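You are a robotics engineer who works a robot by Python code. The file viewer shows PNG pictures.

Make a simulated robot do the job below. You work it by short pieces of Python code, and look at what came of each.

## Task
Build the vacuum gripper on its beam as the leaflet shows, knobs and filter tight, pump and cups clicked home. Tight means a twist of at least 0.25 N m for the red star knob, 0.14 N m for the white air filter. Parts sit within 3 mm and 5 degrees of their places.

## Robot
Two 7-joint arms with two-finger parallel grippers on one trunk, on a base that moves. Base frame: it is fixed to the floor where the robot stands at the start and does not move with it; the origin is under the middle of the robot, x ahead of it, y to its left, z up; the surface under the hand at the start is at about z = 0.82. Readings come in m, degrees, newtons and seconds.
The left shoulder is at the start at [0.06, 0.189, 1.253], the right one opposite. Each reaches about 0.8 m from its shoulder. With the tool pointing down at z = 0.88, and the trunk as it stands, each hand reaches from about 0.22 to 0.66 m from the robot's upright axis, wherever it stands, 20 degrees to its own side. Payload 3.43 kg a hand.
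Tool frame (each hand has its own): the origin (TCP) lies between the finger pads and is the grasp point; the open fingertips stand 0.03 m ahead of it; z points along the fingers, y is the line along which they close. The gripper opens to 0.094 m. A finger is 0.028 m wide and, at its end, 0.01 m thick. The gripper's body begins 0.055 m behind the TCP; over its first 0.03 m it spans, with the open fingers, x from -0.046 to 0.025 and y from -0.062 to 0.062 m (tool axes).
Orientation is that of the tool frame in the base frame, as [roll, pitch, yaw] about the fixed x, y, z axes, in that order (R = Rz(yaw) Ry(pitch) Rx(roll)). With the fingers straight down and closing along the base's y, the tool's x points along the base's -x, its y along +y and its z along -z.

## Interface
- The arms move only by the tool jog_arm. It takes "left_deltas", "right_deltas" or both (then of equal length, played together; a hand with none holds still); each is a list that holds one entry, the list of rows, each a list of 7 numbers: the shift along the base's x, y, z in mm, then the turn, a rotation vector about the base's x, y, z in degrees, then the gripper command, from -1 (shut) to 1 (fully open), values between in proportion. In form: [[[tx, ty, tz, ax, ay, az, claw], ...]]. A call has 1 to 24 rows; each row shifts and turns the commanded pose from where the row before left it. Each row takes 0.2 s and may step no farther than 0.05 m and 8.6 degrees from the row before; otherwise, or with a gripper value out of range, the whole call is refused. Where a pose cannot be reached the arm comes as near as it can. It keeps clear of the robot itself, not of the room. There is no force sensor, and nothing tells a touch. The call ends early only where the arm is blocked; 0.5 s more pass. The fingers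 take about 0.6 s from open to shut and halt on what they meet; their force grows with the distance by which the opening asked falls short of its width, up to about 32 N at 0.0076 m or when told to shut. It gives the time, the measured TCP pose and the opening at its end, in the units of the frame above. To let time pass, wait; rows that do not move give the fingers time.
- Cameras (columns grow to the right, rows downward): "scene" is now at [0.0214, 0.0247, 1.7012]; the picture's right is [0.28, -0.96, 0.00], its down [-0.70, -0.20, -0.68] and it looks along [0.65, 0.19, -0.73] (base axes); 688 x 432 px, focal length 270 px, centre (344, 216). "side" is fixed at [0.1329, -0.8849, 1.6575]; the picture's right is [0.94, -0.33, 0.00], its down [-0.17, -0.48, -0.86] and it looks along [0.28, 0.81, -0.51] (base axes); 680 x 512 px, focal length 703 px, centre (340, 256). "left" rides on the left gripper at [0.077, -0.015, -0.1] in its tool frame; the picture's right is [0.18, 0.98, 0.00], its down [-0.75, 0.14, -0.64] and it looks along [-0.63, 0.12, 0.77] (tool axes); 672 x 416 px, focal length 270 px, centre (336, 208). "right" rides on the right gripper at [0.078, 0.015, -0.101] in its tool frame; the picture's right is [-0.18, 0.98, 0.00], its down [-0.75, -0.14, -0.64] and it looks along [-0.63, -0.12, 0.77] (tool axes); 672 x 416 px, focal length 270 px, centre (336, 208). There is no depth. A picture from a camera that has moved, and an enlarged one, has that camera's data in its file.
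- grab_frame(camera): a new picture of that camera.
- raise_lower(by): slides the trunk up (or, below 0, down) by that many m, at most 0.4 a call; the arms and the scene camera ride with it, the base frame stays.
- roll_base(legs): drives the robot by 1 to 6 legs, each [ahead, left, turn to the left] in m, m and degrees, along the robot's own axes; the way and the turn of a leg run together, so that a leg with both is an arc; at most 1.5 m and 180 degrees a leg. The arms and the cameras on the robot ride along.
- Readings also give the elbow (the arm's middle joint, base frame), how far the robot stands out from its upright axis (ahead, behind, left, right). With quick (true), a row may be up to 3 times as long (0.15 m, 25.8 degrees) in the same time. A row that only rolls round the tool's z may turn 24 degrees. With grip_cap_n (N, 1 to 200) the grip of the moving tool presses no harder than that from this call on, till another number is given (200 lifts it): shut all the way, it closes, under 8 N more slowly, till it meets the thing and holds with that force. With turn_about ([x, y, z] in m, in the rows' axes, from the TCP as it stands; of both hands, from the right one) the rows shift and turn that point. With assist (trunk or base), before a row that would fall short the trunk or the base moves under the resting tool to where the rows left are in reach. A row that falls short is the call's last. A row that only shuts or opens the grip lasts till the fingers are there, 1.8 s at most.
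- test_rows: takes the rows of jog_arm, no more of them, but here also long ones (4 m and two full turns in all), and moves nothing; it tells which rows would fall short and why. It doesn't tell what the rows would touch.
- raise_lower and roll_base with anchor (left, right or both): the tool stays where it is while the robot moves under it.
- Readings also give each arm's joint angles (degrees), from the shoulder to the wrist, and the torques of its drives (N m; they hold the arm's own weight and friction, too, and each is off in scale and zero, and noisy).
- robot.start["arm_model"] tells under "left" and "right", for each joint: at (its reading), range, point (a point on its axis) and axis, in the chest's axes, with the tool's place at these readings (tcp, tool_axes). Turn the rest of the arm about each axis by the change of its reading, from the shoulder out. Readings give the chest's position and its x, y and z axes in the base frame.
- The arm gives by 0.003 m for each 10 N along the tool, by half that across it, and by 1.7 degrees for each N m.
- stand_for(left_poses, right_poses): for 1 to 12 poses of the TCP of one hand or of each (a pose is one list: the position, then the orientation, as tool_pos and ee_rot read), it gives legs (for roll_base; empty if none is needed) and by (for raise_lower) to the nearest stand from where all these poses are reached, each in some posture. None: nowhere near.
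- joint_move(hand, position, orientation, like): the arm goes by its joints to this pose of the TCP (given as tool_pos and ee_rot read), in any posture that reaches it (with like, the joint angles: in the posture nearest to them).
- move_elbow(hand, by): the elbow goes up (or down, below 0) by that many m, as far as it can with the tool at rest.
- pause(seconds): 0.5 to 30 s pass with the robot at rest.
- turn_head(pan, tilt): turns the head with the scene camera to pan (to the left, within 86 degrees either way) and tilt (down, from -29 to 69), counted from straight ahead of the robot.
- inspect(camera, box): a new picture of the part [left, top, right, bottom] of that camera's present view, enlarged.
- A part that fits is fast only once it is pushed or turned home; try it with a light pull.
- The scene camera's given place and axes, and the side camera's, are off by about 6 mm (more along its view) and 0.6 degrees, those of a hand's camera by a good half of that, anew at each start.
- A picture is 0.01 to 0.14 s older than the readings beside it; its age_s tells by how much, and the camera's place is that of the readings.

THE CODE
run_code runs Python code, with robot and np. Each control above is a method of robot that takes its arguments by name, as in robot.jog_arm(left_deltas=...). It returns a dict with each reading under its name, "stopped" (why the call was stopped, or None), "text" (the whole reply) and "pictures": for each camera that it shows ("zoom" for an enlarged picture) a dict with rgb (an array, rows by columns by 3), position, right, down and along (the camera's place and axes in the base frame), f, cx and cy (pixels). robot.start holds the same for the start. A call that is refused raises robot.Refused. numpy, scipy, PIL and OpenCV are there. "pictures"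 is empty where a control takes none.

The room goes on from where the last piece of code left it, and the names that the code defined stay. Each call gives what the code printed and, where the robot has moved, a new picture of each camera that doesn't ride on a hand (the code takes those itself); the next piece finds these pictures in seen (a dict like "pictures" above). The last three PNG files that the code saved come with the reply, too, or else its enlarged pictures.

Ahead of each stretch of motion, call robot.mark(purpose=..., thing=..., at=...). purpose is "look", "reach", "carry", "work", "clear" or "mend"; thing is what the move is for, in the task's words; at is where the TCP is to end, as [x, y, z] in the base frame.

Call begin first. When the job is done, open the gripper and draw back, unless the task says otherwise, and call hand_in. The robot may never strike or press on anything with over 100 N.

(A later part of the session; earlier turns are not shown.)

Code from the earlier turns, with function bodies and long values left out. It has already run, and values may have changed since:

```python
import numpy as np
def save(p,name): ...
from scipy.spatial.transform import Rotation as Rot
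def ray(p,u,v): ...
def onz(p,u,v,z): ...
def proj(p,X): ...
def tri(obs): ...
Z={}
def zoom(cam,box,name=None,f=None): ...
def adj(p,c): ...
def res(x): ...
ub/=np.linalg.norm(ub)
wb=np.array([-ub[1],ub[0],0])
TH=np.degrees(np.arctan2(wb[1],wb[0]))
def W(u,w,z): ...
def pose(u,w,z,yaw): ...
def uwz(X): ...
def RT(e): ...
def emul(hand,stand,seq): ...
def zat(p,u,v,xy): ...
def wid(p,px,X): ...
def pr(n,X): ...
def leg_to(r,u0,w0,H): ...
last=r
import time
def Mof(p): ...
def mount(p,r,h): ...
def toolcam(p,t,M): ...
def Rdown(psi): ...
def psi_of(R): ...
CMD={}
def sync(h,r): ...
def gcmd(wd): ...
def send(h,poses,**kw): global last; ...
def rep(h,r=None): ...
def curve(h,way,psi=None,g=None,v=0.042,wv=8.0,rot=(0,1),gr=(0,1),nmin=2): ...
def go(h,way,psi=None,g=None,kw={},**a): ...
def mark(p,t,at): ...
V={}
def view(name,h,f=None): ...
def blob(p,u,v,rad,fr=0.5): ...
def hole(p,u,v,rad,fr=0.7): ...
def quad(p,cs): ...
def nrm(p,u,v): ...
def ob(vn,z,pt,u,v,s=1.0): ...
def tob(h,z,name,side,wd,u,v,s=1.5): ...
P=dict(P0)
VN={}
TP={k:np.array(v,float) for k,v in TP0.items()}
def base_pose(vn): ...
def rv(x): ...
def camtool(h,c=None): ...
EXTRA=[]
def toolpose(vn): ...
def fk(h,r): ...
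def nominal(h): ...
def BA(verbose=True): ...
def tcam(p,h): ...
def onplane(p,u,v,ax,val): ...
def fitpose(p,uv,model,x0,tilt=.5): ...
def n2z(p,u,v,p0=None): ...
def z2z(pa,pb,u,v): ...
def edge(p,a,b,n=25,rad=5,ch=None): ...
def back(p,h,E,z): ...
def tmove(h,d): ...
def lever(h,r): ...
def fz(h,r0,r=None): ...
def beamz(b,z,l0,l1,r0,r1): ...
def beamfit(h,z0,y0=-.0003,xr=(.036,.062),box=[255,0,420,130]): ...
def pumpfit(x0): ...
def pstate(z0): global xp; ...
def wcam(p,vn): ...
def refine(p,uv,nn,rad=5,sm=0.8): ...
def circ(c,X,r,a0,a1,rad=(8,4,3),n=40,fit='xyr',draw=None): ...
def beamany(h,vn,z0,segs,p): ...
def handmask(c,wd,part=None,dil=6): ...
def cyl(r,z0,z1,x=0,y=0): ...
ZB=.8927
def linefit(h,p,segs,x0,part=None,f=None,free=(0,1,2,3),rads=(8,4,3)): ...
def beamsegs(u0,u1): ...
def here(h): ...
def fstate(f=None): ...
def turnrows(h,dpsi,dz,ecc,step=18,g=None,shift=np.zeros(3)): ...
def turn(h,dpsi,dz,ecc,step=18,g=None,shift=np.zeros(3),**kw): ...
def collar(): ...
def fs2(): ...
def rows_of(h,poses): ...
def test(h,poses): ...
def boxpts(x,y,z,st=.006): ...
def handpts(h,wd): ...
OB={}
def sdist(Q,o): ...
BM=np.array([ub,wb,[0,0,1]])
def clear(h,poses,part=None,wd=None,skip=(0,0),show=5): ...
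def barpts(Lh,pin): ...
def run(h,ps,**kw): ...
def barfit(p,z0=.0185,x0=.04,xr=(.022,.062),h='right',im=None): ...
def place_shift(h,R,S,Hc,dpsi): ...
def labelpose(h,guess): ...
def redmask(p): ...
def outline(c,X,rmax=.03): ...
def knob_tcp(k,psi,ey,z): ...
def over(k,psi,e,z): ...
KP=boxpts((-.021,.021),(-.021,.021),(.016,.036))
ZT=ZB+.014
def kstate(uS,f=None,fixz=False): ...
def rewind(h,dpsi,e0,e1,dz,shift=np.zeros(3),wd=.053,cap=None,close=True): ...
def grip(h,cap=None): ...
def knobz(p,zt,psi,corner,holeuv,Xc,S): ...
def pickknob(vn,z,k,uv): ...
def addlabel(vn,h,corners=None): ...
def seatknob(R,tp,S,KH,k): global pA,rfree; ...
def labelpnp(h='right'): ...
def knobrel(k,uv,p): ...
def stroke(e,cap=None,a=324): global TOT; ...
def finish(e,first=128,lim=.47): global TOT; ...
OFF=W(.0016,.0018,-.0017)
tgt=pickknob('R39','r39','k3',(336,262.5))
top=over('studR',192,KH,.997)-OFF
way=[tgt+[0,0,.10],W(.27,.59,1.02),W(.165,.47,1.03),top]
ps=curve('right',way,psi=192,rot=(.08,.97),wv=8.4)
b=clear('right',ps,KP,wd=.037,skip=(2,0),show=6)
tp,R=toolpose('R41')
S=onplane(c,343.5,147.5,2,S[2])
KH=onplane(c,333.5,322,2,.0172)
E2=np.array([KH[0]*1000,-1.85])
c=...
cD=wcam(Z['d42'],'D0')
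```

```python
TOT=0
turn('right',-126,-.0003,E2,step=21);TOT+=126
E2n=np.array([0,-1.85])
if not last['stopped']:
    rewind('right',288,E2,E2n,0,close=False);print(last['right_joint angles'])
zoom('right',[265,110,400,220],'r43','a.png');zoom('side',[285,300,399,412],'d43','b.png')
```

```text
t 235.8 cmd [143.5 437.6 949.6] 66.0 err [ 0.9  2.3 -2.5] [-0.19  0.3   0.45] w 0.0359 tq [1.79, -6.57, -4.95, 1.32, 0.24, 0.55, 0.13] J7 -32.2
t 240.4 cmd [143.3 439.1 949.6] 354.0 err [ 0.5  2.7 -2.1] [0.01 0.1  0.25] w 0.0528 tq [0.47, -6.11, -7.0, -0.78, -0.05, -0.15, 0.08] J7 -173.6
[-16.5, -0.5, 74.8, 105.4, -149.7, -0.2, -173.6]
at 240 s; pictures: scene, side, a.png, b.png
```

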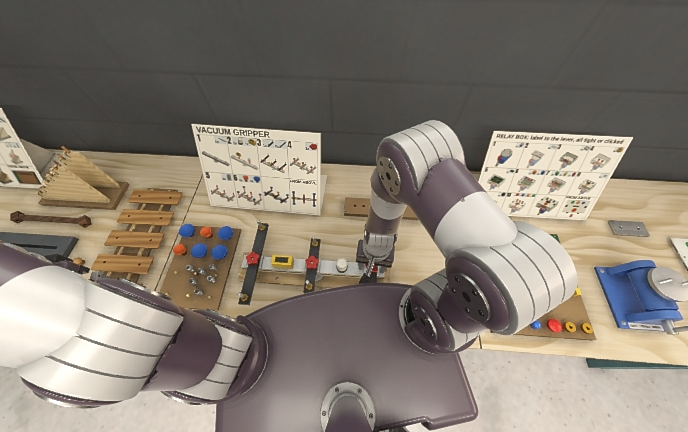

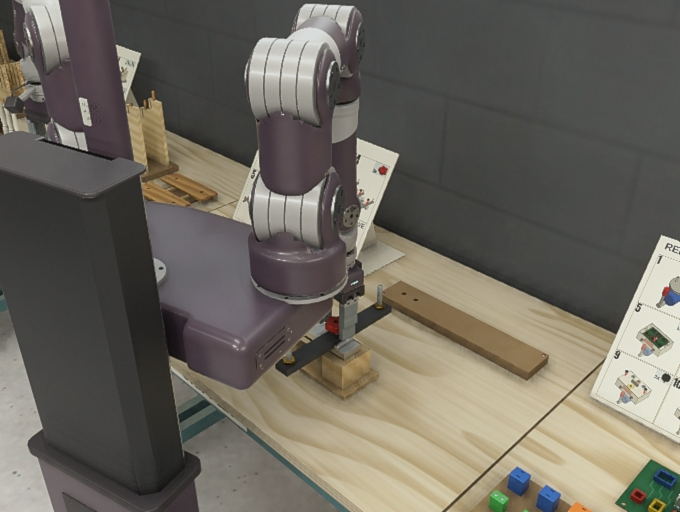

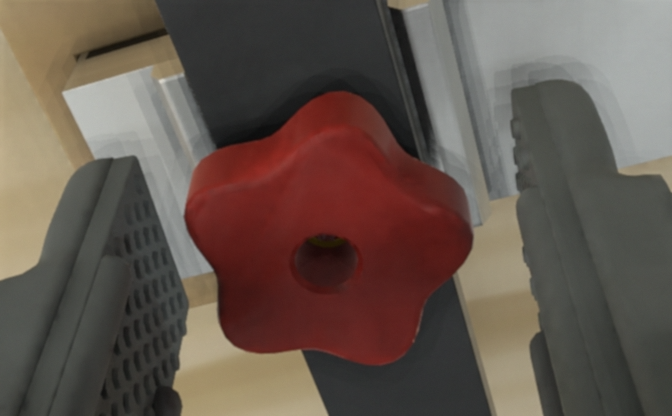

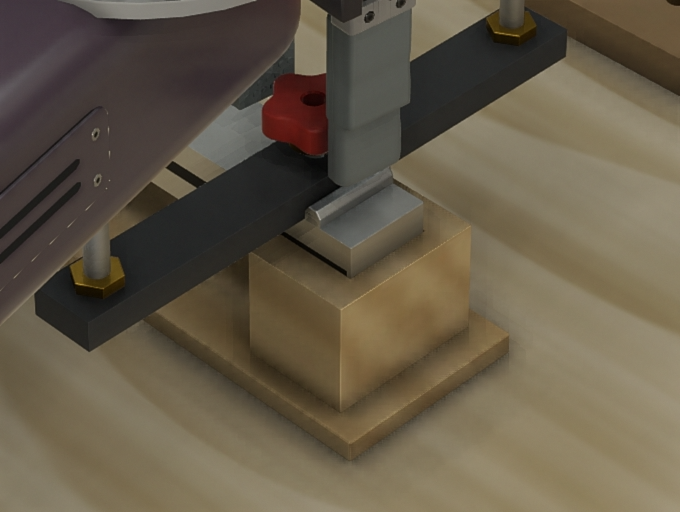

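```python
E2=np.array([-.2,-1.85]);ok=True
for i in range(3):
    ok=stroke(E2,a=288)
    if not ok: break
    rewind('right',288,E2,E2,0,close=False)
    if last['stopped']: break
print(TOT,last['right_joint angles'])
zoom('right',[265,110,400,220],'r44','a.png');d=zoom('side',[285,300,399,412],'d44','b.png')
```

```text
t 241.4 cmd [143.3 439.1 949.6] 354.0 err [ 0.2  2.6 -2.1] [ 0.1  -0.01  0.25] w 0.0358 tq [0.2, -5.9, -5.56, -0.15, -0.07, -0.57, 0.05] J7 -173.5
t 244.6 cmd [144.6 437.3 948.6] 66.0 err [ 0.8  2.6 -1.5] [ 0.08  0.18 -0.25] w 0.0358 tq [1.17, -6.17, -5.66, 0.4, 0.1, 0.45, 0.1] J7 -27.2
t 248.6 cmd [143.3 439.1 948.6] 354.0 err [ 2.1  2.8 -1.6] [0.22 0.18 0.45] w 0.053 tq [0.59, -5.8, -6.68, -0.41, 0.04, -0.15, 0.11] J7 -169.3
t 249.1 cmd [143.3 439.1 948.6] 354.0 err [ 1.8  3.1 -1.7] [0.22 0.18 0.45] w 0.036 tq [0.97, -4.67, -5.92, -0.01, 0.0, -0.28, 0.07] J7 -169.3
t 252.4 cmd [144.6 437.3 947.6] 66.0 err [ 2.   3.3 -2. ] [-0.14  0.17 -0.15] w 0.036 tq [1.65, -5.12, -5.62, 0.5, 0.02, 0.31, 0.13] J7 -23.3
t 256.4 cmd [143.3 439.1 947.6] 354.0 err [ 1.8  1.  -2.3] [ 0.4  -0.04  0.55] w 0.053 tq [0.06, -5.67, -6.64, -0.72, 0.02, -0.19, 0.08] J7 -166.5
t 257.2 cmd [143.3 439.1 947.6] 354.0 err [ 0.8  2.3 -1.6] [ 0.   -0.    0.25] w 0.0362 tq [0.38, -4.9, -6.17, 0.63, 0.05, -0.06, 0.11] J7 -166.5
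t 260.4 cmd [144.6 437.3 946.6] 66.0 err [ 1.2  1.9 -1.2] [ 0.17  0.14 -0.05] w 0.0359 tq [0.78, -4.38, -5.46, 1.01, 0.1, 0.44, 0.14] J7 -21.4
t 264.1 cmd [143.3 439.1 946.6] 354.0 err [ 1.3  2.2 -3. ] [0.22 0.18 0.65] w 0.053 tq [0.39, -5.86, -6.81, -0.89, 0.04, -0.07, 0.12] J7 -164.8
990 [-16.7, -1.0, 76.8, 104.0, -158.6, 0.0, -164.8]
at 264 s; pictures: scene, side, a.png, b.png
```

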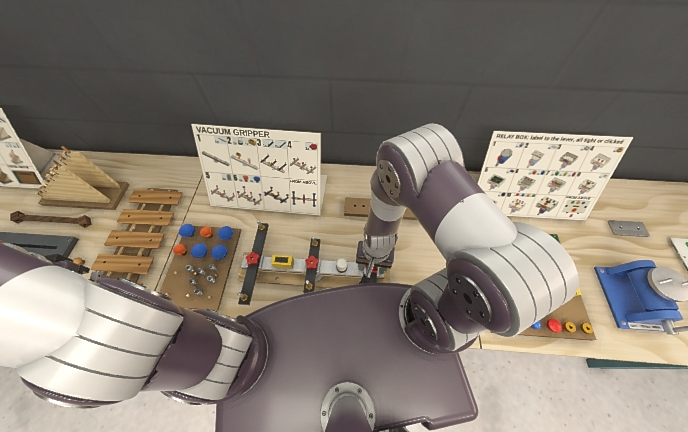

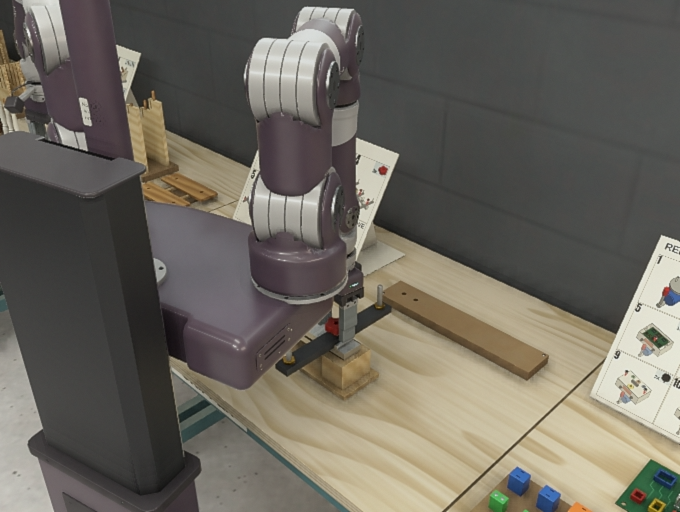

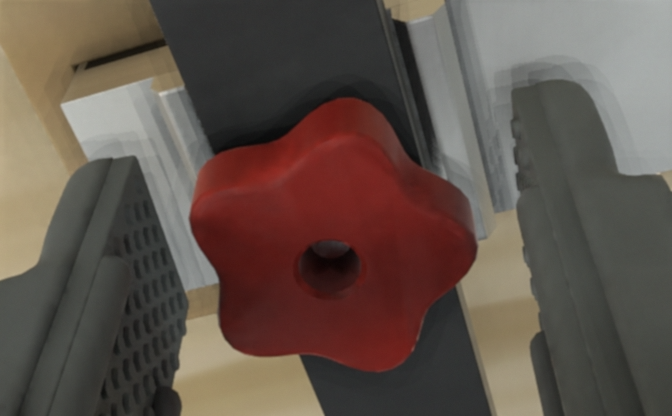

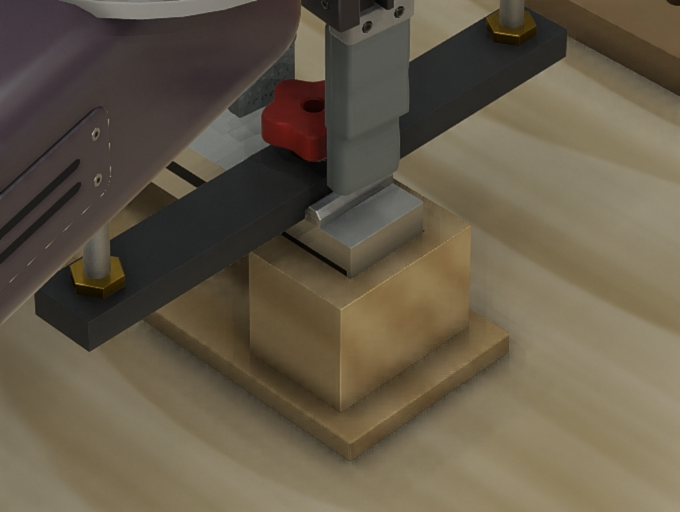

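```python
E2=np.array([-.4,-1.85])
ok=stroke(E2,cap=20,a=288)
if ok: rewind('right',216,E2,E2,0,cap=20);finish(E2,first=146)
zoom('right',[265,110,400,220],'r45','a.png');d=zoom('side',[285,300,399,412],'d45','b.png');zoom('scene',[165,215,245,312],'s45','c.png')
```

```text
t 265.0 cmd [143.3 439.1 946.6] 354.0 err [ 0.8  2.3 -3. ] [ 0.3  -0.03  0.65] w 0.0364 tq [-0.26, -6.42, -7.87, -0.99, 0.15, 0.3, 0.12] J7 -164.6
t 268.2 cmd [144.8 437.4 945.6] 66.0 err [ 0.3  1.3 -2.7] [0.22 0.01 0.05] w 0.0363 tq [0.89, -5.54, -6.1, 0.65, 0.03, 0.56, 0.09] J7 -20.0
t 271.5 cmd [144.4 441.  945.6] 282.0 err [ 2.9  3.6 -2.2] [ 0.26 -0.25  0.45] w 0.0533 tq [-0.17, -5.77, -7.12, -0.53, 0.13, -0.12, 0.1] J7 -127.8
t 272.6 cmd [144.4 441.  945.6] 282.0 err [ 3.   3.2 -2.1] [ 0.22 -0.06  0.45] w 0.0363 tq [-0.11, -5.8, -5.44, -0.21, 0.01, -0.34, 0.07] J7 -127.9
t 274.6 cmd [146.8 438.3 945.1] 136.0 err [ 0.7  2.3 -2.8] [-0.21  0.07 -0.05] w 0.0363 tq [1.06, -5.33, -6.94, -0.54, 0.12, 0.71, 0.16] J7 -54.6
t 275.1 cmd [146.4 437.9 945.1] 120.0 err [ 0.6  2.6 -2.9] [-0.1   0.17  0.25] w 0.0363 tq [1.14, -5.38, -6.78, -0.2, 0.2, 0.58, 0.2] J7 -46.8
t 275.8 cmd [146.  437.6 945.1] 104.0 err [ 0.9  3.  -2.9] [-0.12  0.07  0.45] w 0.0363 tq [0.84, -5.29, -6.59, -0.51, 0.35, 0.35, 0.44] J7 -38.7
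t 276.2 cmd [145.8 437.5 945.1] 97.8 err [ 1.3  3.3 -3. ] [-0.11  0.08  1.15] w 0.0364 tq [2.08, -5.37, -6.67, -0.26, 0.47, 0.21, 0.53] J7 -35.9
total 1462.2068965517242
at 276 s; pictures: scene, side, a.png, b.png, c.png
```

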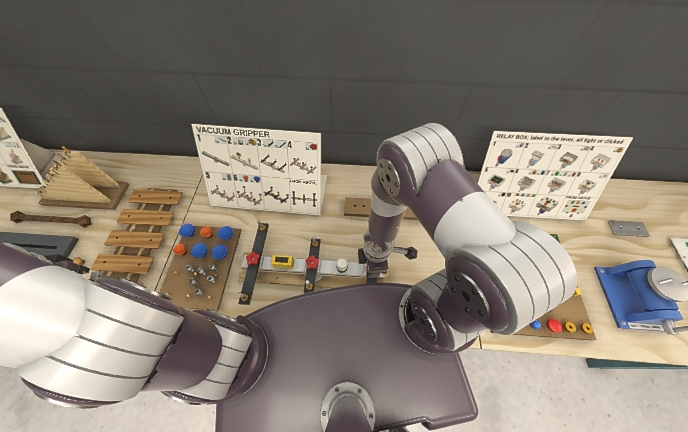

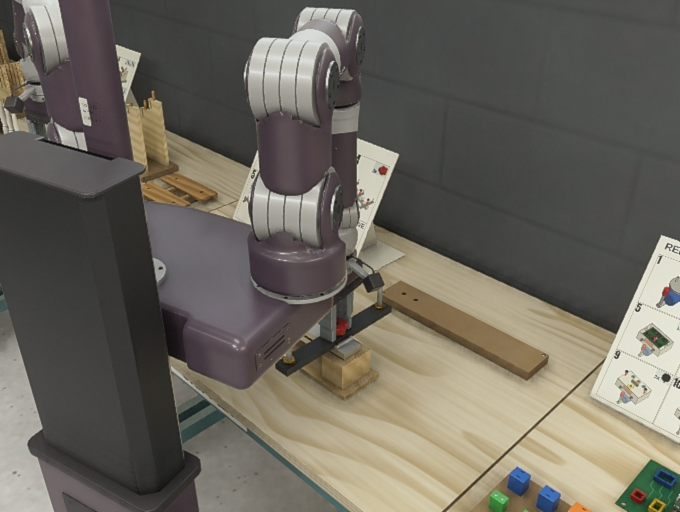

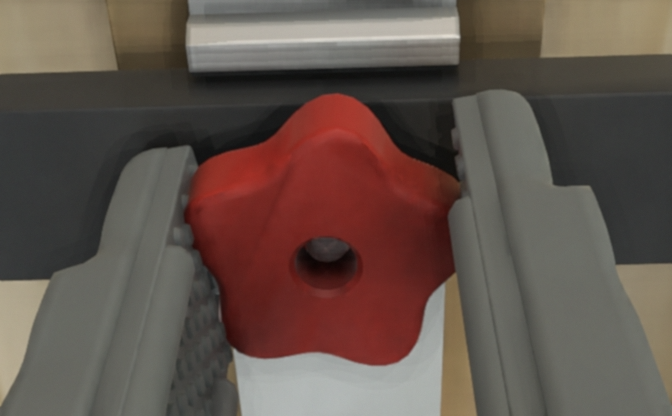

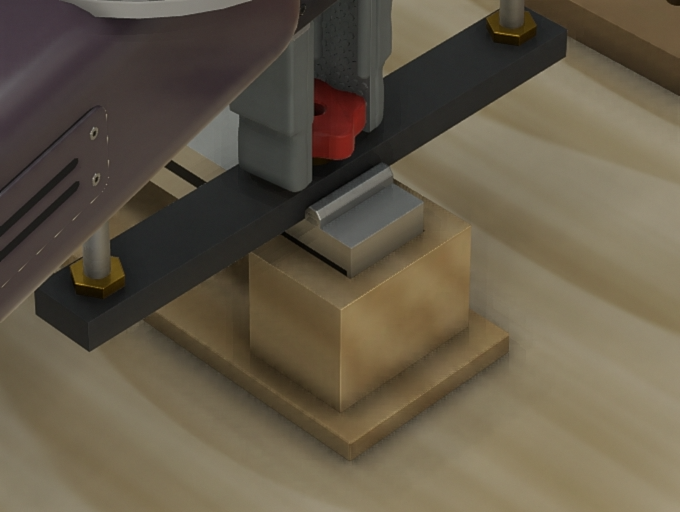

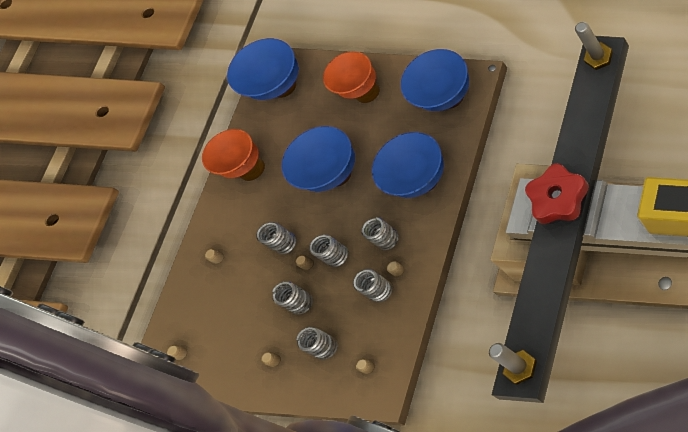

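```python
view('L45','left');view('S45','scene')
zoom('left',[185,112,297,181],'lfA','a.png');zoom('left',[370,150,482,235],'lfB','b.png');zoom('left',[205,50,365,215],'l45','c.png')
zoom('left',[165,230,290,300],'lsA');zoom('left',[395,255,520,325],'lsB');zoom('left',[185,160,297,229],'lfA2')
print(last['left_width'])
```

```text
0.0941
at 276 s; pictures: a.png, b.png, c.png
```

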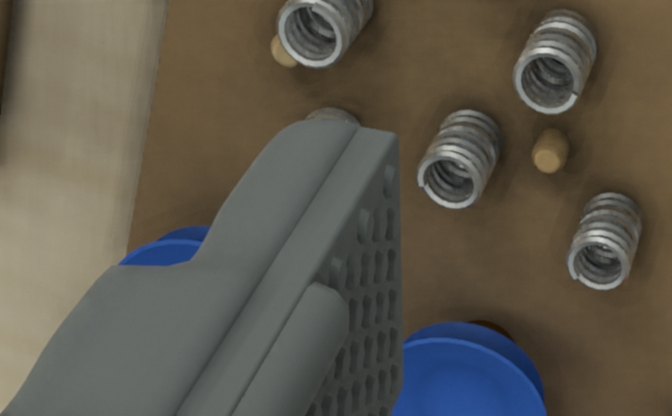

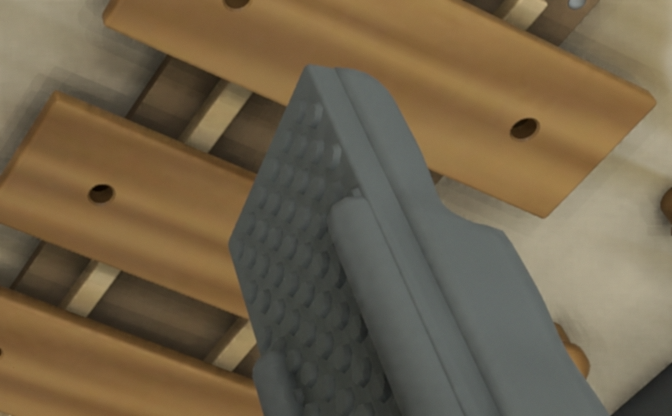

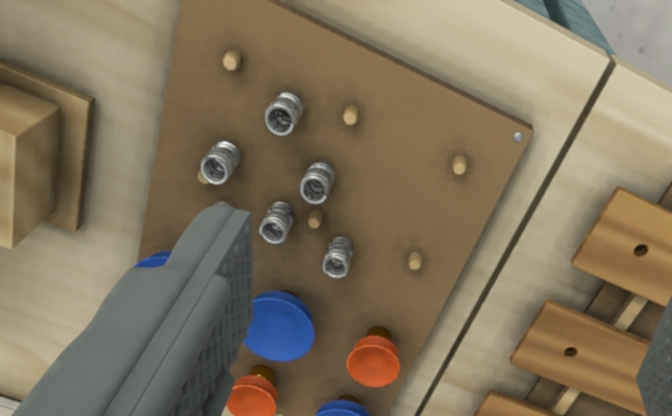

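```python
save(Z['lsA'],'a.png');save(Z['lsB'],'b.png');save(Z['lfA2'],'c.png')
for k in('lfA','lfB','lfA2','lsA','lsB'):
    c=tcam(Z[k],'left');print(k,{n+str(s):np.round(proj(c,[Y[0],s*((.0941 if n[:3]!='scr' else 0)/2+Y[1]),Y[2]])).tolist() for n,Y in TP.items() for s in(-1,1) if (n[:3]=='scr')==(k[1]=='s') and (s<0)==('A' in k)})
```

```text
lfA {'tipn-1': [406.0, 131.0], 'tipf-1': [411.0, 388.0], 'step-1': [122.0, 263.0]}
lfB {'tipn1': [311.0, 59.0], 'tipf1': [230.0, 242.0], 'step1': [506.0, 225.0]}
lfA2 {'tipn-1': [406.0, -157.0], 'tipf-1': [411.0, 100.0], 'step-1': [122.0, -25.0]}
lsA {'scr1-1': [546.0, 230.0], 'scr2-1': [160.0, 185.0]}
lsB {'scr11': [163.0, 194.0], 'scr21': [483.0, 231.0]}
at 276 s; pictures: a.png, b.png, c.png
```

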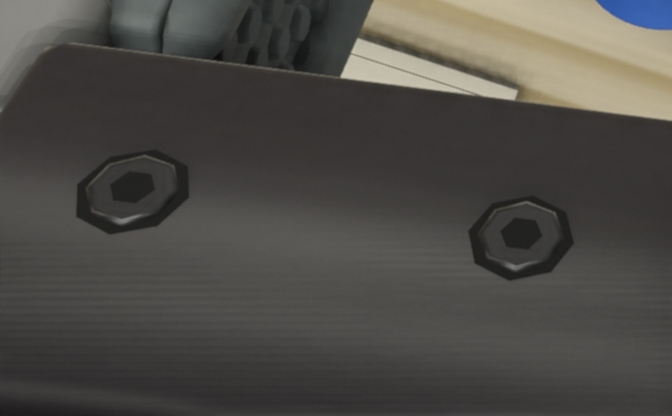

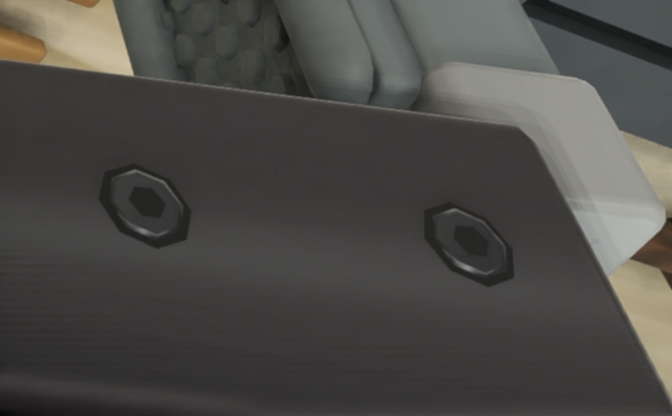

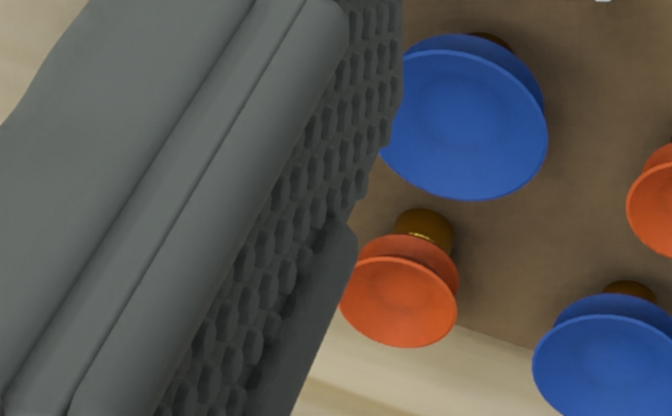

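```python
tob('left','lfA','tipn',-1,.0941,397,134,2);tob('left','lfA2','tipf',-1,.0941,403,102,3);tob('left','lfA','step',-1,.0941,113,266,2)
tob('left','lfB','tipn',1,.0941,305,66,2);tob('left','lfB','tipf',1,.0941,229,244,3);tob('left','lfB','step',1,.0941,502,231,2)
tob('left','lsA','scr2',-1,0,132.5,187,1.5);tob('left','lsA','scr1',-1,0,521.5,233.5,1.5);tob('left','lsB','scr1',1,0,147,202,1.5);tob('left','lsB','scr2',1,0,472,240.5,1.5)
for k,u,v in[('sp1',375,229),('sp2',367,282),('sp3',323,247),('sp4',270,234),('sp5',286,294),('sp6',311,340),('cupB2',434,79),('cupO1',349,74),('cupB4',262,68),('cupB1',407,163),('cupB3',317,157),('cupO2',230,153),('kLtop',555.5,192.5),('pLf',581,28),('pLn',497,350)]: ob('S45','s45',k,u,v,1.8)
for k,u,v in[('sp2',310,33),('sp5',547,80),('sp3',448,180),('sp4',599,260)]: ob('L45','lfA',k,u,v,2)
ob('L45','l45','sp6',281,120,1.3);ob('L45','l45','cupO2',373,365,1.5);ob('L45','lfA2','cupB3',463,125,2.5);ob('L45','lfA2','cupO1',398,302,2);ob('L0','lc','sp5',302,8,2)
ob('L45','l32','kLtop',254,293,1.5);ob('L45','l32','pLn',154,21,1.5)
for k,u,v in[('sp5',66,321)]: ob('D0','dc',k,u,v,3)
P['kLtop']=P['studL']+[0,0,.0064];P['pLf']=W(-.214,.553,.954);P['pLn']=W(-.214,.329,.954)
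for ax,val in((ub,0),(wb,0),(np.array([0,0,1.]),.0064)): EXTRA.append(lambda d,ax=ax,val=val:((d['kLtop']-d['studL'])@ax-val)/.0004)
for ax,val in((ub,0),(wb,0),(np.array([0,0,1.]),.034)): EXTRA.append(lambda d,ax=ax,val=val:(((d['pLf']+d['pLn'])/2-d['studL'])@ax-val)/.0007)
EXTRA.append(lambda d:(d['pLf'][2]-d['pLn'][2])/.0005)
for a in('sp2','sp3','sp4','sp5','sp6'): EXTRA.append(lambda d,a=a:(d[a][2]-d['sp1'][2])/.0005)
t=time.time();BA();print(time.time()-t)
for k in sorted(P):
    if k[:2] in('sp','cu','pL'): pr(k,P[k])
cD=wcam(Z['dc'],'D0')
print('spring OD',wid(cD,42,P['sp2']),'bottom',zat(cD,170,416,P['sp2']))
print('blue lip',wid(cD,121,P['cupB1']),'fold',wid(cD,104,P['cupB1']),zat(cD,352,310,P['cupB1']),'socket',wid(cD,47,P['cupB1']),zat(cD,357,347,P['cupB1']))
print('orange lip',wid(cD,82,P['cupO2']),'fold',wid(cD,71,P['cupO2']),zat(cD,174,199,P['cupO2']),'socket',wid(cD,42,P['cupO2']),zat(cD,178,237,P['cupO2']))
cS=wcam(Z['s45'],'S45')
for uv in[(395,266),(301,260),(212,254),(364,365),(268,357),(175,351)]: pr('peg',onz(cS,*uv,.838))
for uv in[(502,60),(401,422)]: pr('tray',onz(cS,*uv,.8276))
print('peg top',zat(cD,213,391,onz(cS,395,266,.838)),zat(cD,215,411,onz(cS,395,266,.838)))
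```

```text
right [ 0.79  1.62 -2.51] [-0.08  0.12  0.02] +- [0.33 0.2  0.78] [0.05 0.08 0.05]
left [ 6.48  1.83 -5.04] [0.56 0.06 0.28] +- [0.36 0.18 0.79] [0.05 0.09 0.06]
rms 0.45 big [] tool max 2.7 ex 0.7
{'D0': [0.0, 0.2, -0.0], 'L0': [-0.1, 0.2, -0.0], 'L1': [-0.2, 0.5, 0.5], 'L45': [-0.2, 0.1, -0.1], 'R0': [-0.5, 0.8, 1.2], 'R1': [0.5, -0.1, -0.4], 'R10': [0.1, 0.6, 0.5], 'R12': [0.1, -0.5, -0.2], 'R15': [-0.2, 0.3, 0.3], 'R16': [0.5, -0.6, 0.3], 'R18': [-0.1, 0.1, -0.3], 'R19': [-0.2, 0.2, 0.1], 'R2': [0.2, -0.3, -1.0], 'R21': [0.6, -0.4, -0.4], 'R3': [-0.2, -0.2, -0.0], 'R32': [0.0, 0.5, -0.2], 'R34': [-0.2, -0.1, 0.4], 'R4': [0.4, -0.6, -0.2], 'R41': [0.3, 0.2, 0.1], 'R6': [-0.2, -0.6, 0.4], 'R8': [-0.3, 0.1, -1.1], 'S0': [-0.0, -0.3, 0.1], 'S1': [0.1, 0.0, -0.1], 'S45': [-0.2, 0.0, 0.1]}
1.4167237281799316
cupB1 [-351.4  474.9  867.6]
cupB2 [-351.9  544.9  867.1]
cupB3 [-420.1  474.9  866.6]
cupB4 [-486.9  544.1  867.5]
cupO1 [-419.2  544.4  866.8]
cupO2 [-486.3  474.5  867. ]
pLf [-214.7  553.   953.9]
pLn [-214.2  327.9  953.9]
sp1 [-365.1  427.3  858.1]
sp2 [-358.7  389.6  858.3]
sp3 [-398.3  412.3  858.1]
sp4 [-439.7  418.5  858. ]
sp5 [-413.   377.2  858. ]
sp6 [-385.4  346.8  858. ]
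spring OD 0.01707112087701223 bottom 0.8312607607639303
blue lip 0.050540594026579955 fold 0.04343984941127533 0.8493014152767373 socket 0.01963147040701866 0.8311397862428407
orange lip 0.036029226201039606 fold 0.031196037320412335 0.8500075139601613 socket 0.018453993907849554 0.830870430051231
peg [-352.3  407.2  838. ]
peg [-422.6  406.7  838. ]
peg [-489.6  406.4  838. ]
peg [-352.3  336.   838. ]
peg [-421.7  336.6  838. ]
peg [-488.9  335.9  838. ]
tray [-323.3  583.4  827.6]
tray [-319.6  301.9  827.6]
peg top 0.8384645524112053 0.828844362242797
at 276 s; pictures: none, as the robot has not moved
```

```python
c=CMD['right'];p0=c['p'].copy();OB['kR']=('c',.146,.441,.021,ZT,ZT+.02)
park=W(.50,.41,1.13)
mark('clear','red star knob',park)
g0=c['g'];c['g']=gcmd(.054)
way=[p0+W(0,.005,.07),W(.20,.51,1.06),W(.38,.50,1.12),park]
ps=curve('right',way,psi=10,rot=(.2,1),wv=8.4);c['g']=g0
b=clear('right',ps,wd=.054,skip=(1,0),show=6);tr=robot.test_rows(right_deltas=[rows_of('right',ps)])['text'];print(len(ps),tr)
if min(v[0] for v in b.values())>.003 and 'every' in tr:
    send('right',[(p0.copy(),c['psi'],gcmd(.054))],grip_cap_n=200)
    run('right',ps);print(last['text'])
    zoom('scene',[230,215,410,330],'s46','a.png')
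```

```text
clear [('kR', np.float64(4.8), 1), ('barR', np.float64(14.2), 1), ('sR', np.float64(21.5), 1), ('beam', np.float64(28.5), 1), ('R2', np.float64(59.7), 4), ('filt', np.float64(60.5), 1)]
18 every row is in reach
t 281.7 cmd [ 500.  410. 1130.] 10.0 err [ 2.5  2.1 -3.5] [-0.15  0.28  0.45] w 0.0536 tq [0.01, -8.24, -6.17, -2.93, -0.02, -0.13, 0.11] J7 -71.9
time: 281.7
left_tool_pos: [0.0462, 0.5347, 1.1313]
left_ee_rot: [-179.9, 0.0, -140.0]
left_width: 0.0941
left_joint angles: [60.1, 7.2, 32.0, 97.6, 0.0, 43.2, -60.1]
left_joint torques: [1.47, -8.63, -7.44, -4.07, -0.07, 0.03, -0.11]
left_elbow: [0.0832, 0.3257, 1.5153]
right_tool_pos: [0.5885, -0.2756, 1.1265]
right_ee_rot: [179.7, -0.1, -144.0]
right_width: 0.0536
right_joint angles: [75.9, 17.3, -1.7, 133.8, 0.2, 30.9, -71.9]
right_joint torques: [0.01, -8.24, -6.17, -2.93, -0.02, -0.13, 0.11]
right_elbow: [0.4543, -0.1789, 1.5473]
right joints allow a turn about the tool's z of: [240.0, -100.0]
trunk travel left (down, up): [-0.827, 0.163]
robot x, y, heading: [0.1878, 0.0003, 40.3]
stands out: [0.289, 0.263, 0.561, 0.521]
chest position: [0.1853, -0.0001, 1.2517]
chest axes: [[0.765, 0.644, -0.0002], [-0.644, 0.765, 0.0], [0.0001, 0.0001, 1.0]]
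head pan, tilt: [-10.0, 59.9]
at 282 s; pictures: scene, side, a.png
```

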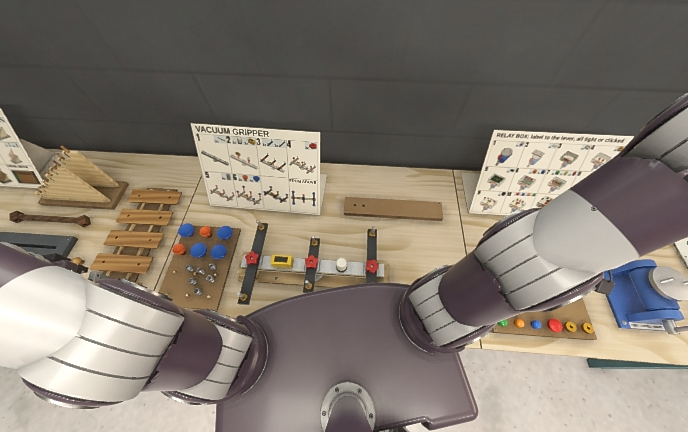

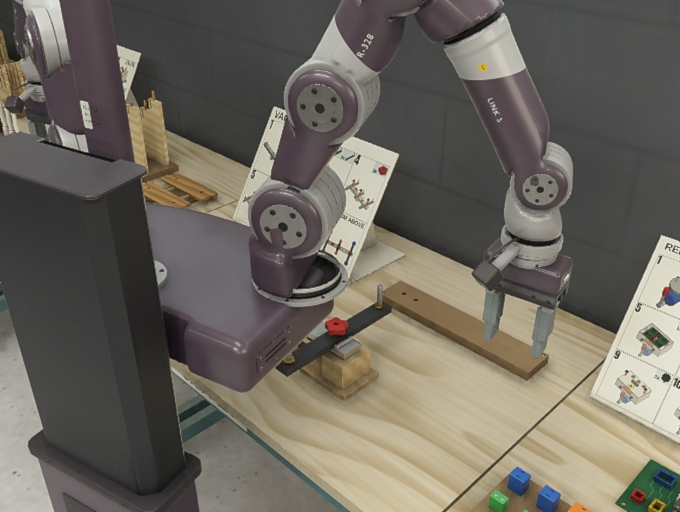

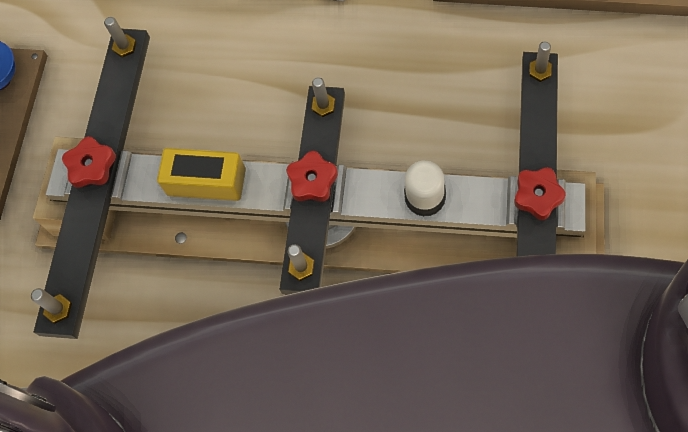

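```python
view('S46','scene')
for k,u,v in[('pLf',109,21),('pLn',37,294),('pMf',318,82),('pMn',293,250),('pRf',545,46),('kLtop',87,161),('kMtop',311.5,177),('kRtop',539,191.5)]: ob('S46','s46',k,u,v,1.5)
def emul2(stand,seq,h='left'):
    u0,w0,H=stand;x,y,hd=last['robot x, y, heading'];Rz=Rot.from_euler('z',hd-(TH+H),degrees=True);o=W(u0,w0,0)
    p=np.array(last[h+'_tool_pos']);yaw=psi_of(RT(last[h+'_ee_rot']));rows=[]
    for u,w,z,ps in seq:
        q=Rz.apply(W(u,w,z)-o)+[x,y,0];y_=ps-H+(hd-TH);rows.append([float(v) for v in list((q-p)*1000)+[0,0,y_-yaw,0]]);p=q;yaw=y_
    return robot.test_rows(**{h+'_deltas':[rows]})['text']
PINS={'pLn':(-.214,.329),'pLf':(-.214,.553),'pMn':(-.034,.373),'pMf':(-.034,.509),'pRn':(.146,.329),'pRf':(.146,.553)}
seqA=[(-.385,.347,.93,-60),(-.385,.347,.865,-60),(-.487,.544,.95,-45),(-.487,.544,.87,-45),(-.3,.45,1.04,-45)]
for k in('pLn','pLf','pMn','pMf','pRn','pRf'): seqA+=[(*PINS[k],1.04,-45),(*PINS[k],.95,-45)]
for stand in[(-.02,.01,-25),(0,.04,-15),(0.01,.06,-5),(-.0,.02,-20)]:
    H=np.radians(stand[2]);print(stand,'shoulder',np.round([stand[0]-.19*np.cos(H)-.06*np.sin(H),stand[1]-.19*np.sin(H)+.06*np.cos(H)],3),emul2(stand,seqA))
```

```text
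(-0.02, 0.01, -25) shoulder [-0.167  0.145] every row is in reach
(0, 0.04, -15) shoulder [-0.168  0.147] every row is in reach
(0.01, 0.06, -5) shoulder [-0.174  0.136] every row is in reach
(-0.0, 0.02, -20) shoulder [-0.158  0.141] every row is in reach
at 282 s; pictures: scene, side
```

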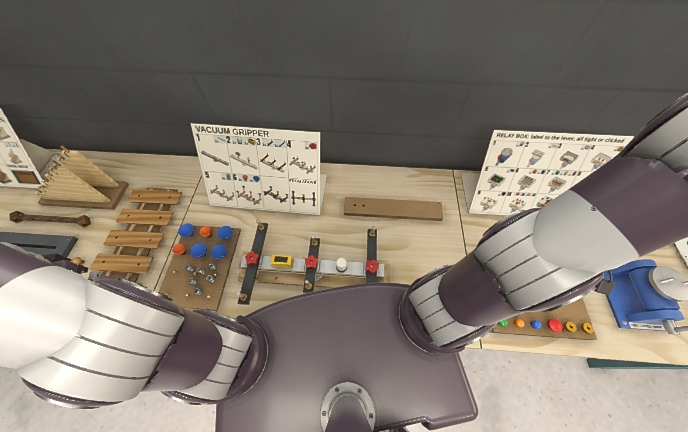

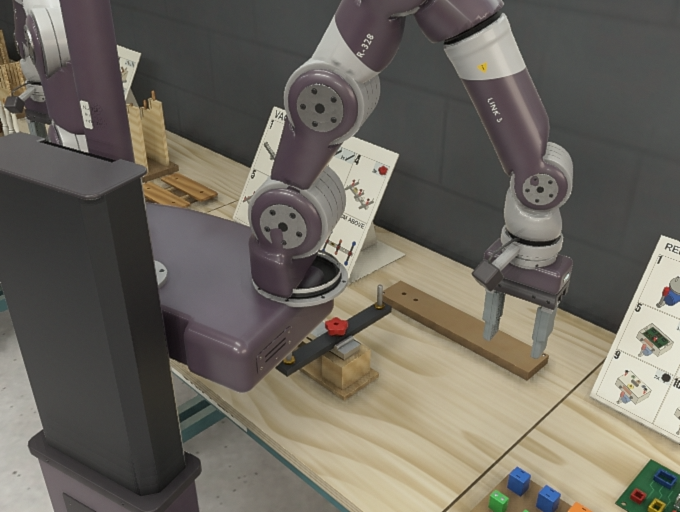

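```python
stand=(-.02,-.005,-25);print(emul2(stand,seqA))
leg=leg_to(last,*stand);print(leg)
mark('reach','spring',P['sp6']+[0,0,.012])
r=robot.roll_base(legs=[leg]);r1=r
r=robot.turn_head(pan=27,tilt=58);last=r;print(r['text'])
sync('right',r);sync('left',r);CMD['left']['p']=(np.array(r1['left_tool_pos'])+r['left_tool_pos'])/2;CMD['left']['g']=1.0
view('L47','left','a.png');view('S47','scene');zoom('left',[230,0,480,200],'l47','b.png')
```

```text
every row is in reach
[-0.18658196006867864, 0.08645845802679065, -39.74707729026523]
time: 285.8
left_tool_pos: [0.2198, 0.5175, 1.1316]
left_ee_rot: [-179.9, 0.1, -179.3]
left_width: 0.0941
left_joint angles: [60.1, 7.2, 32.0, 97.6, 0.0, 43.2, -60.1]
left_joint torques: [1.45, -8.53, -7.79, -4.21, -0.02, 0.02, -0.1]
left_elbow: [0.1155, 0.3344, 1.5078]
right_tool_pos: [0.1265, -0.4521, 1.1258]
right_ee_rot: [179.7, 0.0, 176.7]
right_width: 0.0536
right_joint angles: [75.9, 17.3, -1.7, 133.8, 0.2, 30.9, -72.0]
right_joint torques: [0.11, -7.9, -6.38, -3.38, 0.03, -0.05, 0.1]
right_elbow: [0.081, -0.2926, 1.5462]
trunk travel left (down, up): [-0.824, 0.166]
robot x, y, heading: [-0.0124, 0.0138, 0.8]
stands out: [0.289, 0.232, 0.561, 0.521]
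chest position: [-0.0121, 0.0146, 1.2515]
chest axes: [[0.9999, 0.0136, -0.0002], [-0.0136, 0.9999, 0.0], [0.0002, 0.0, 1.0]]
head pan, tilt: [26.9, 58.1]
at 286 s; pictures: scene, side, a.png, b.png
```

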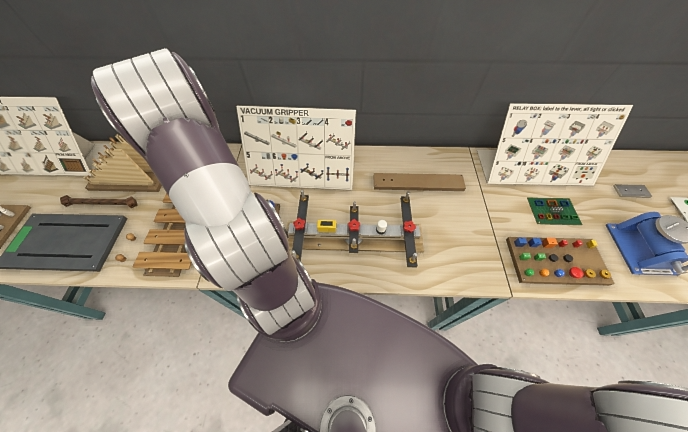

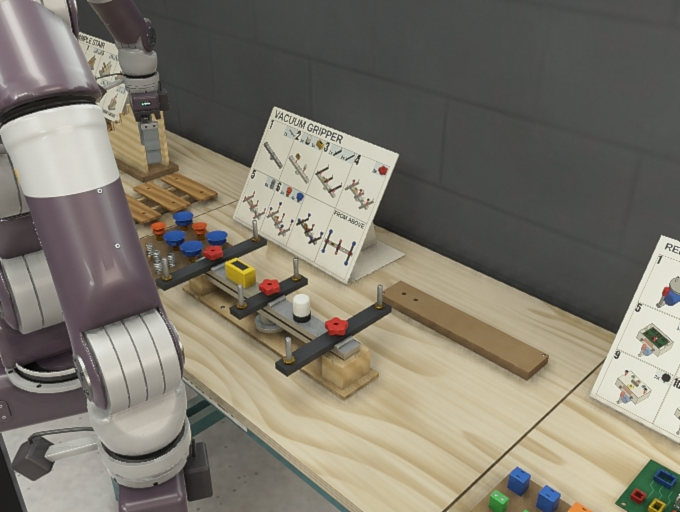

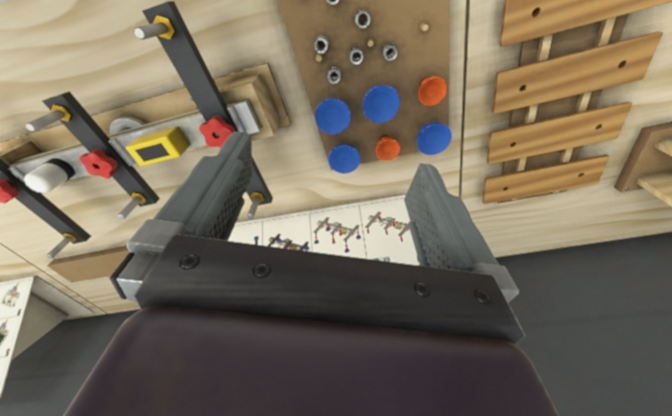

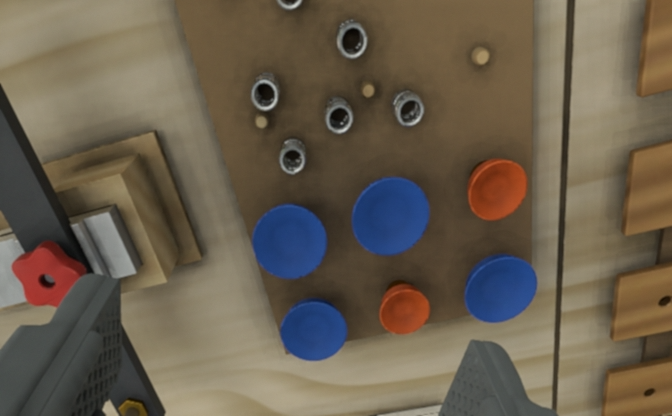

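```python
zoom('left',[0,0,290,270],'l47b','a.png');zoom('side',[150,205,400,385],'d47','b.png');zoom('scene',[280,185,430,275],'s47','c.png')
```

```text
at 286 s; pictures: a.png, b.png, c.png
```

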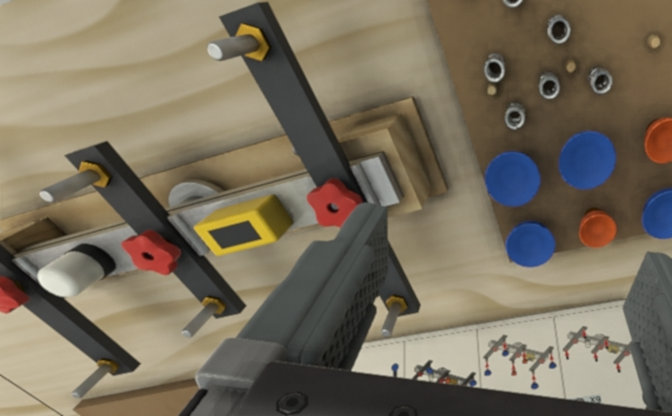

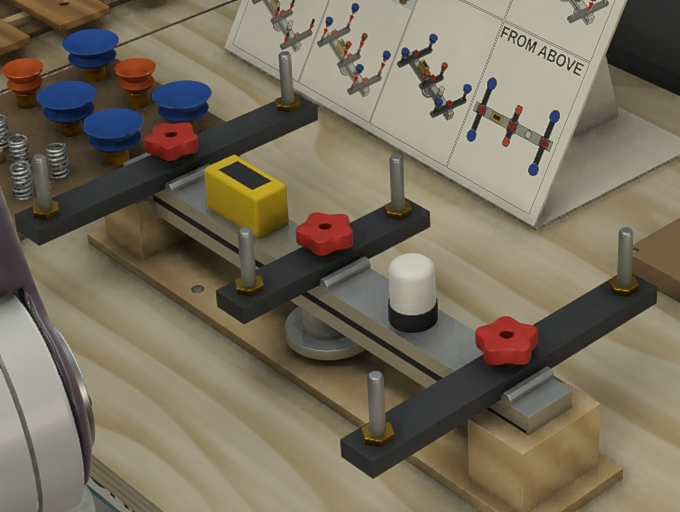

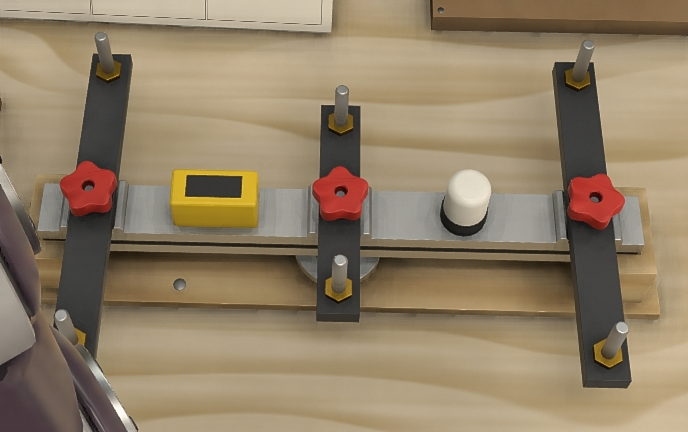

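```python
for k,u,v in[('pLf',285,55),('pLn',39,158),('pMf',396,157),('pMn',245,231),('pRf',626,231),('pRn',376,375),('kLtop',171,134),('kMtop',324,226),('kRtop',506,334)]: ob('D0','d47',k,u,v,1.3)
for k,u,v in[('pLf',101,37),('pLn',61,314),('pMf',342,90),('pMn',340,260),('pRf',588,45),('pRn',622,327),('kLtop',88,186),('kMtop',340,191.5),('kRtop',596,198)]: ob('S47','s47',k,u,v,1.3)
for k,u,v in[('pLn',214,51),('pMn',45,195.5),('pMf',187,333),('pRf',77,394),('pLf',386,332),('kLtop',332,207.5),('kMtop',148,256.5)]: ob('L47','l47b',k,u,v,1.0)
for k,u,v in[('sp1',292,160),('sp2',265,94),('sp3',340,118),('sp4',411,110),('sp5',353,40),('cupB1',289.5,242.5),('cupB2',314,331),('cupB3',391,217),('cupB4',501,289.5),('cupO1',405,310),('cupO2',498,191)]: ob('L47','l47',k,u,v,1.3)
for k,(u,w) in PINS.items(): P.setdefault(k,W(u,w,.954))
P['kRtop']=P['studR']+[0,0,.0064]
for ax,val in((ub,0),(wb,0),(np.array([0,0,1.]),.0064)): EXTRA.append(lambda d,ax=ax,val=val:((d['kRtop']-d['studR'])@ax-val)/.0004)
for k in('pMf','pMn','pRf','pRn'): EXTRA.append(lambda d,k=k:(d[k][2]-d['pLn'][2])/.0004)
BA()
for k in sorted(P):
    if k[:2] in('sp','cu','pL','pM','pR') or k[-3:]=='top': pr(k,P[k])
for k in('L1','L2','M1','M2','R1','R2'): OB.pop(k)
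for k in PINS: q=uwz(P[k]);OB[k]=('c',q[0],q[1],.005,ZB,.9545)
for i in range(1,7): q=uwz(P['sp%d'%i]);OB['sp%d'%i]=('c',q[0],q[1],.0087,.83,.8595)
for k in('cupB1','cupB2','cupB3','cupB4','cupO1','cupO2'): q=uwz(P[k]);OB[k]=('c',q[0],q[1],.0255 if 'B' in k else .0182,.83,.868)
for i,(u,w) in enumerate([(-.352,.407),(-.4215,.407),(-.489,.407),(-.352,.337),(-.4215,.337),(-.489,.337)]): OB['peg%d'%i]=('c',u,w,.0042,.83,.8405)
OB['tray2']=('b',-.52,-.32,.30,.584,.81,.830);OB['xylo']=('b',-.8,-.555,.33,.75,.81,.875)
left=['sp%d'%i for i in range(1,7)]
def pickclear(k,psi,wd,ztop,others):
    Q=(Rdown(psi).apply(handpts('left',wd))+P[k]+[0,0,ztop])@BM.T;return min(sdist(Q,OB[o]) for o in others)
for k in['sp6','sp2','sp5','sp1','sp3','sp4']:
    left.remove(k);oth=left+[o for o in OB if o[:3]=='cup']
    print(k,[(ps_,round(pickclear(k,ps_,.028,.015,oth)*1000,1)) for ps_ in(-105,-90,-75,-60,-45,-30,-15)])
```

```text
right [ 0.83  1.64 -2.52] [-0.07  0.1   0.03] +- [0.33 0.2  0.78] [0.05 0.08 0.05]
left [ 6.52  1.82 -5.06] [0.58 0.02 0.24] +- [0.35 0.17 0.79] [0.05 0.09 0.06]
rms 0.45 big [] tool max 2.8 ex 1.0
{'D0': [0.0, 0.1, -0.0], 'L0': [-0.1, 0.4, 0.1], 'L1': [-0.1, 0.4, 0.6], 'L45': [-0.3, 0.1, 0.2], 'L47': [-0.4, -0.4, -0.7], 'R0': [-0.5, 0.8, 1.2], 'R1': [0.5, -0.1, -0.4], 'R10': [0.1, 0.6, 0.5], 'R12': [0.3, -0.4, -0.3], 'R15': [-0.3, 0.3, 0.3], 'R16': [0.6, -0.6, 0.3], 'R18': [-0.1, 0.0, -0.3], 'R19': [-0.2, 0.2, 0.1], 'R2': [0.2, -0.3, -0.9], 'R21': [0.6, -0.4, -0.4], 'R3': [-0.2, -0.2, 0.0], 'R32': [-0.0, 0.4, -0.2], 'R34': [-0.2, -0.1, 0.4], 'R4': [0.4, -0.5, -0.3], 'R41': [0.4, 0.2, 0.2], 'R6': [-0.2, -0.6, 0.5], 'R8': [-0.2, 0.1, -1.1], 'S0': [-0.1, -0.3, 0.1], 'S1': [0.1, 0.0, -0.1], 'S45': [-0.1, 0.1, 0.1], 'S46': [0.0, 0.1, -0.1], 'S47': [0.0, -0.2, 0.1]}
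cupB1 [-351.3  475.3  867.6]
cupB2 [-351.8  545.1  867.2]
cupB3 [-419.9  475.4  866.7]
cupB4 [-486.8  544.5  867.6]
cupO1 [-419.2  544.8  866.8]
cupO2 [-486.5  475.3  866.8]
kLtop [-214.   440.7  926.4]
kMtop [-33.8 441.  926.7]
kRtop [146.1 441.3 926.5]
pLf [-213.8  552.3  953.7]
pLn [-213.9  328.4  953.8]
pMf [-34.3 509.2 953.8]
pMn [-33.9 372.9 953.9]
pRf [146.  554.5 953.7]
pRn [147.2 330.9 953.8]
sp1 [-365.2  428.1  858. ]
sp2 [-358.7  390.1  858.3]
sp3 [-398.5  412.9  858. ]
sp4 [-439.9  419.1  857.9]
sp5 [-413.1  377.6  858. ]
sp6 [-385.4  347.2  857.9]
sp6 [(-105, np.float64(12.1)), (-90, np.float64(6.2)), (-75, np.float64(4.3)), (-60, np.float64(7.0)), (-45, np.float64(7.9)), (-30, np.float64(6.1)), (-15, np.float64(4.3))]
sp2 [(-105, np.float64(2.1)), (-90, np.float64(4.9)), (-75, np.float64(5.3)), (-60, np.float64(3.0)), (-45, np.float64(2.2)), (-30, np.float64(7.0)), (-15, np.float64(11.2))]
sp5 [(-105, np.float64(4.7)), (-90, np.float64(2.1)), (-75, np.float64(2.3)), (-60, np.float64(7.7)), (-45, np.float64(12.6)), (-30, np.float64(12.6)), (-15, np.float64(14.0))]
sp1 [(-105, np.float64(-0.8)), (-90, np.float64(-2.8)), (-75, np.float64(-4.5)), (-60, np.float64(-1.9)), (-45, np.float64(3.7)), (-30, np.float64(7.3)), (-15, np.float64(1.3))]
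sp3 [(-105, np.float64(9.1)), (-90, np.float64(8.8)), (-75, np.float64(11.3)), (-60, np.float64(10.1)), (-45, np.float64(5.5)), (-30, np.float64(5.8)), (-15, np.float64(8.5))]
sp4 [(-105, np.float64(5.4)), (-90, np.float64(3.4)), (-75, np.float64(3.8)), (-60, np.float64(7.8)), (-45, np.float64(14.4)), (-30, np.float64(19.3)), (-15, np.float64(20.8))]
at 286 s; pictures: none, as the robot has not moved
```

```python
OFF=np.zeros(3);H='left'
def hoverpick(k,psi,ztop,hz):
    X=P[k].copy();X[2]+=ztop+hz;return X-OFF
mark('reach','spring',P['sp6']+[0,0,.015])
top=hoverpick('sp6',-45,.015,.04)
ps=curve(H,[top+W(0,.015,.11),top],psi=-45,g=gcmd(.028),gr=(0,.7));clear(H,ps);test(H,ps)
run(H,ps);view('L48',H,'a.png');zoom(H,[270,85,400,175],'l48','b.png');print(last['left_joint angles'])
```

```text
clear [('sp6', np.float64(24.0), 7), ('sp5', np.float64(24.7), 7), ('sp2', np.float64(35.4), 7), ('sp3', np.float64(38.2), 7), ('peg3', np.float64(42.5), 7)]
8 every row is in reach
t 287.9 cmd [-385.4  347.2  912.9] -45.0 err [-0.5 -1.6  0.7] [-0.14 -0.14  0.25] w 0.0282 tq [1.84, -10.25, -6.13, -0.99, -0.13, -0.05, -0.08] J7 -89.0
[70.2, 29.8, 50.2, 92.9, -1.2, 7.2, -89.0]
at 288 s; pictures: scene, side, a.png, b.png
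```

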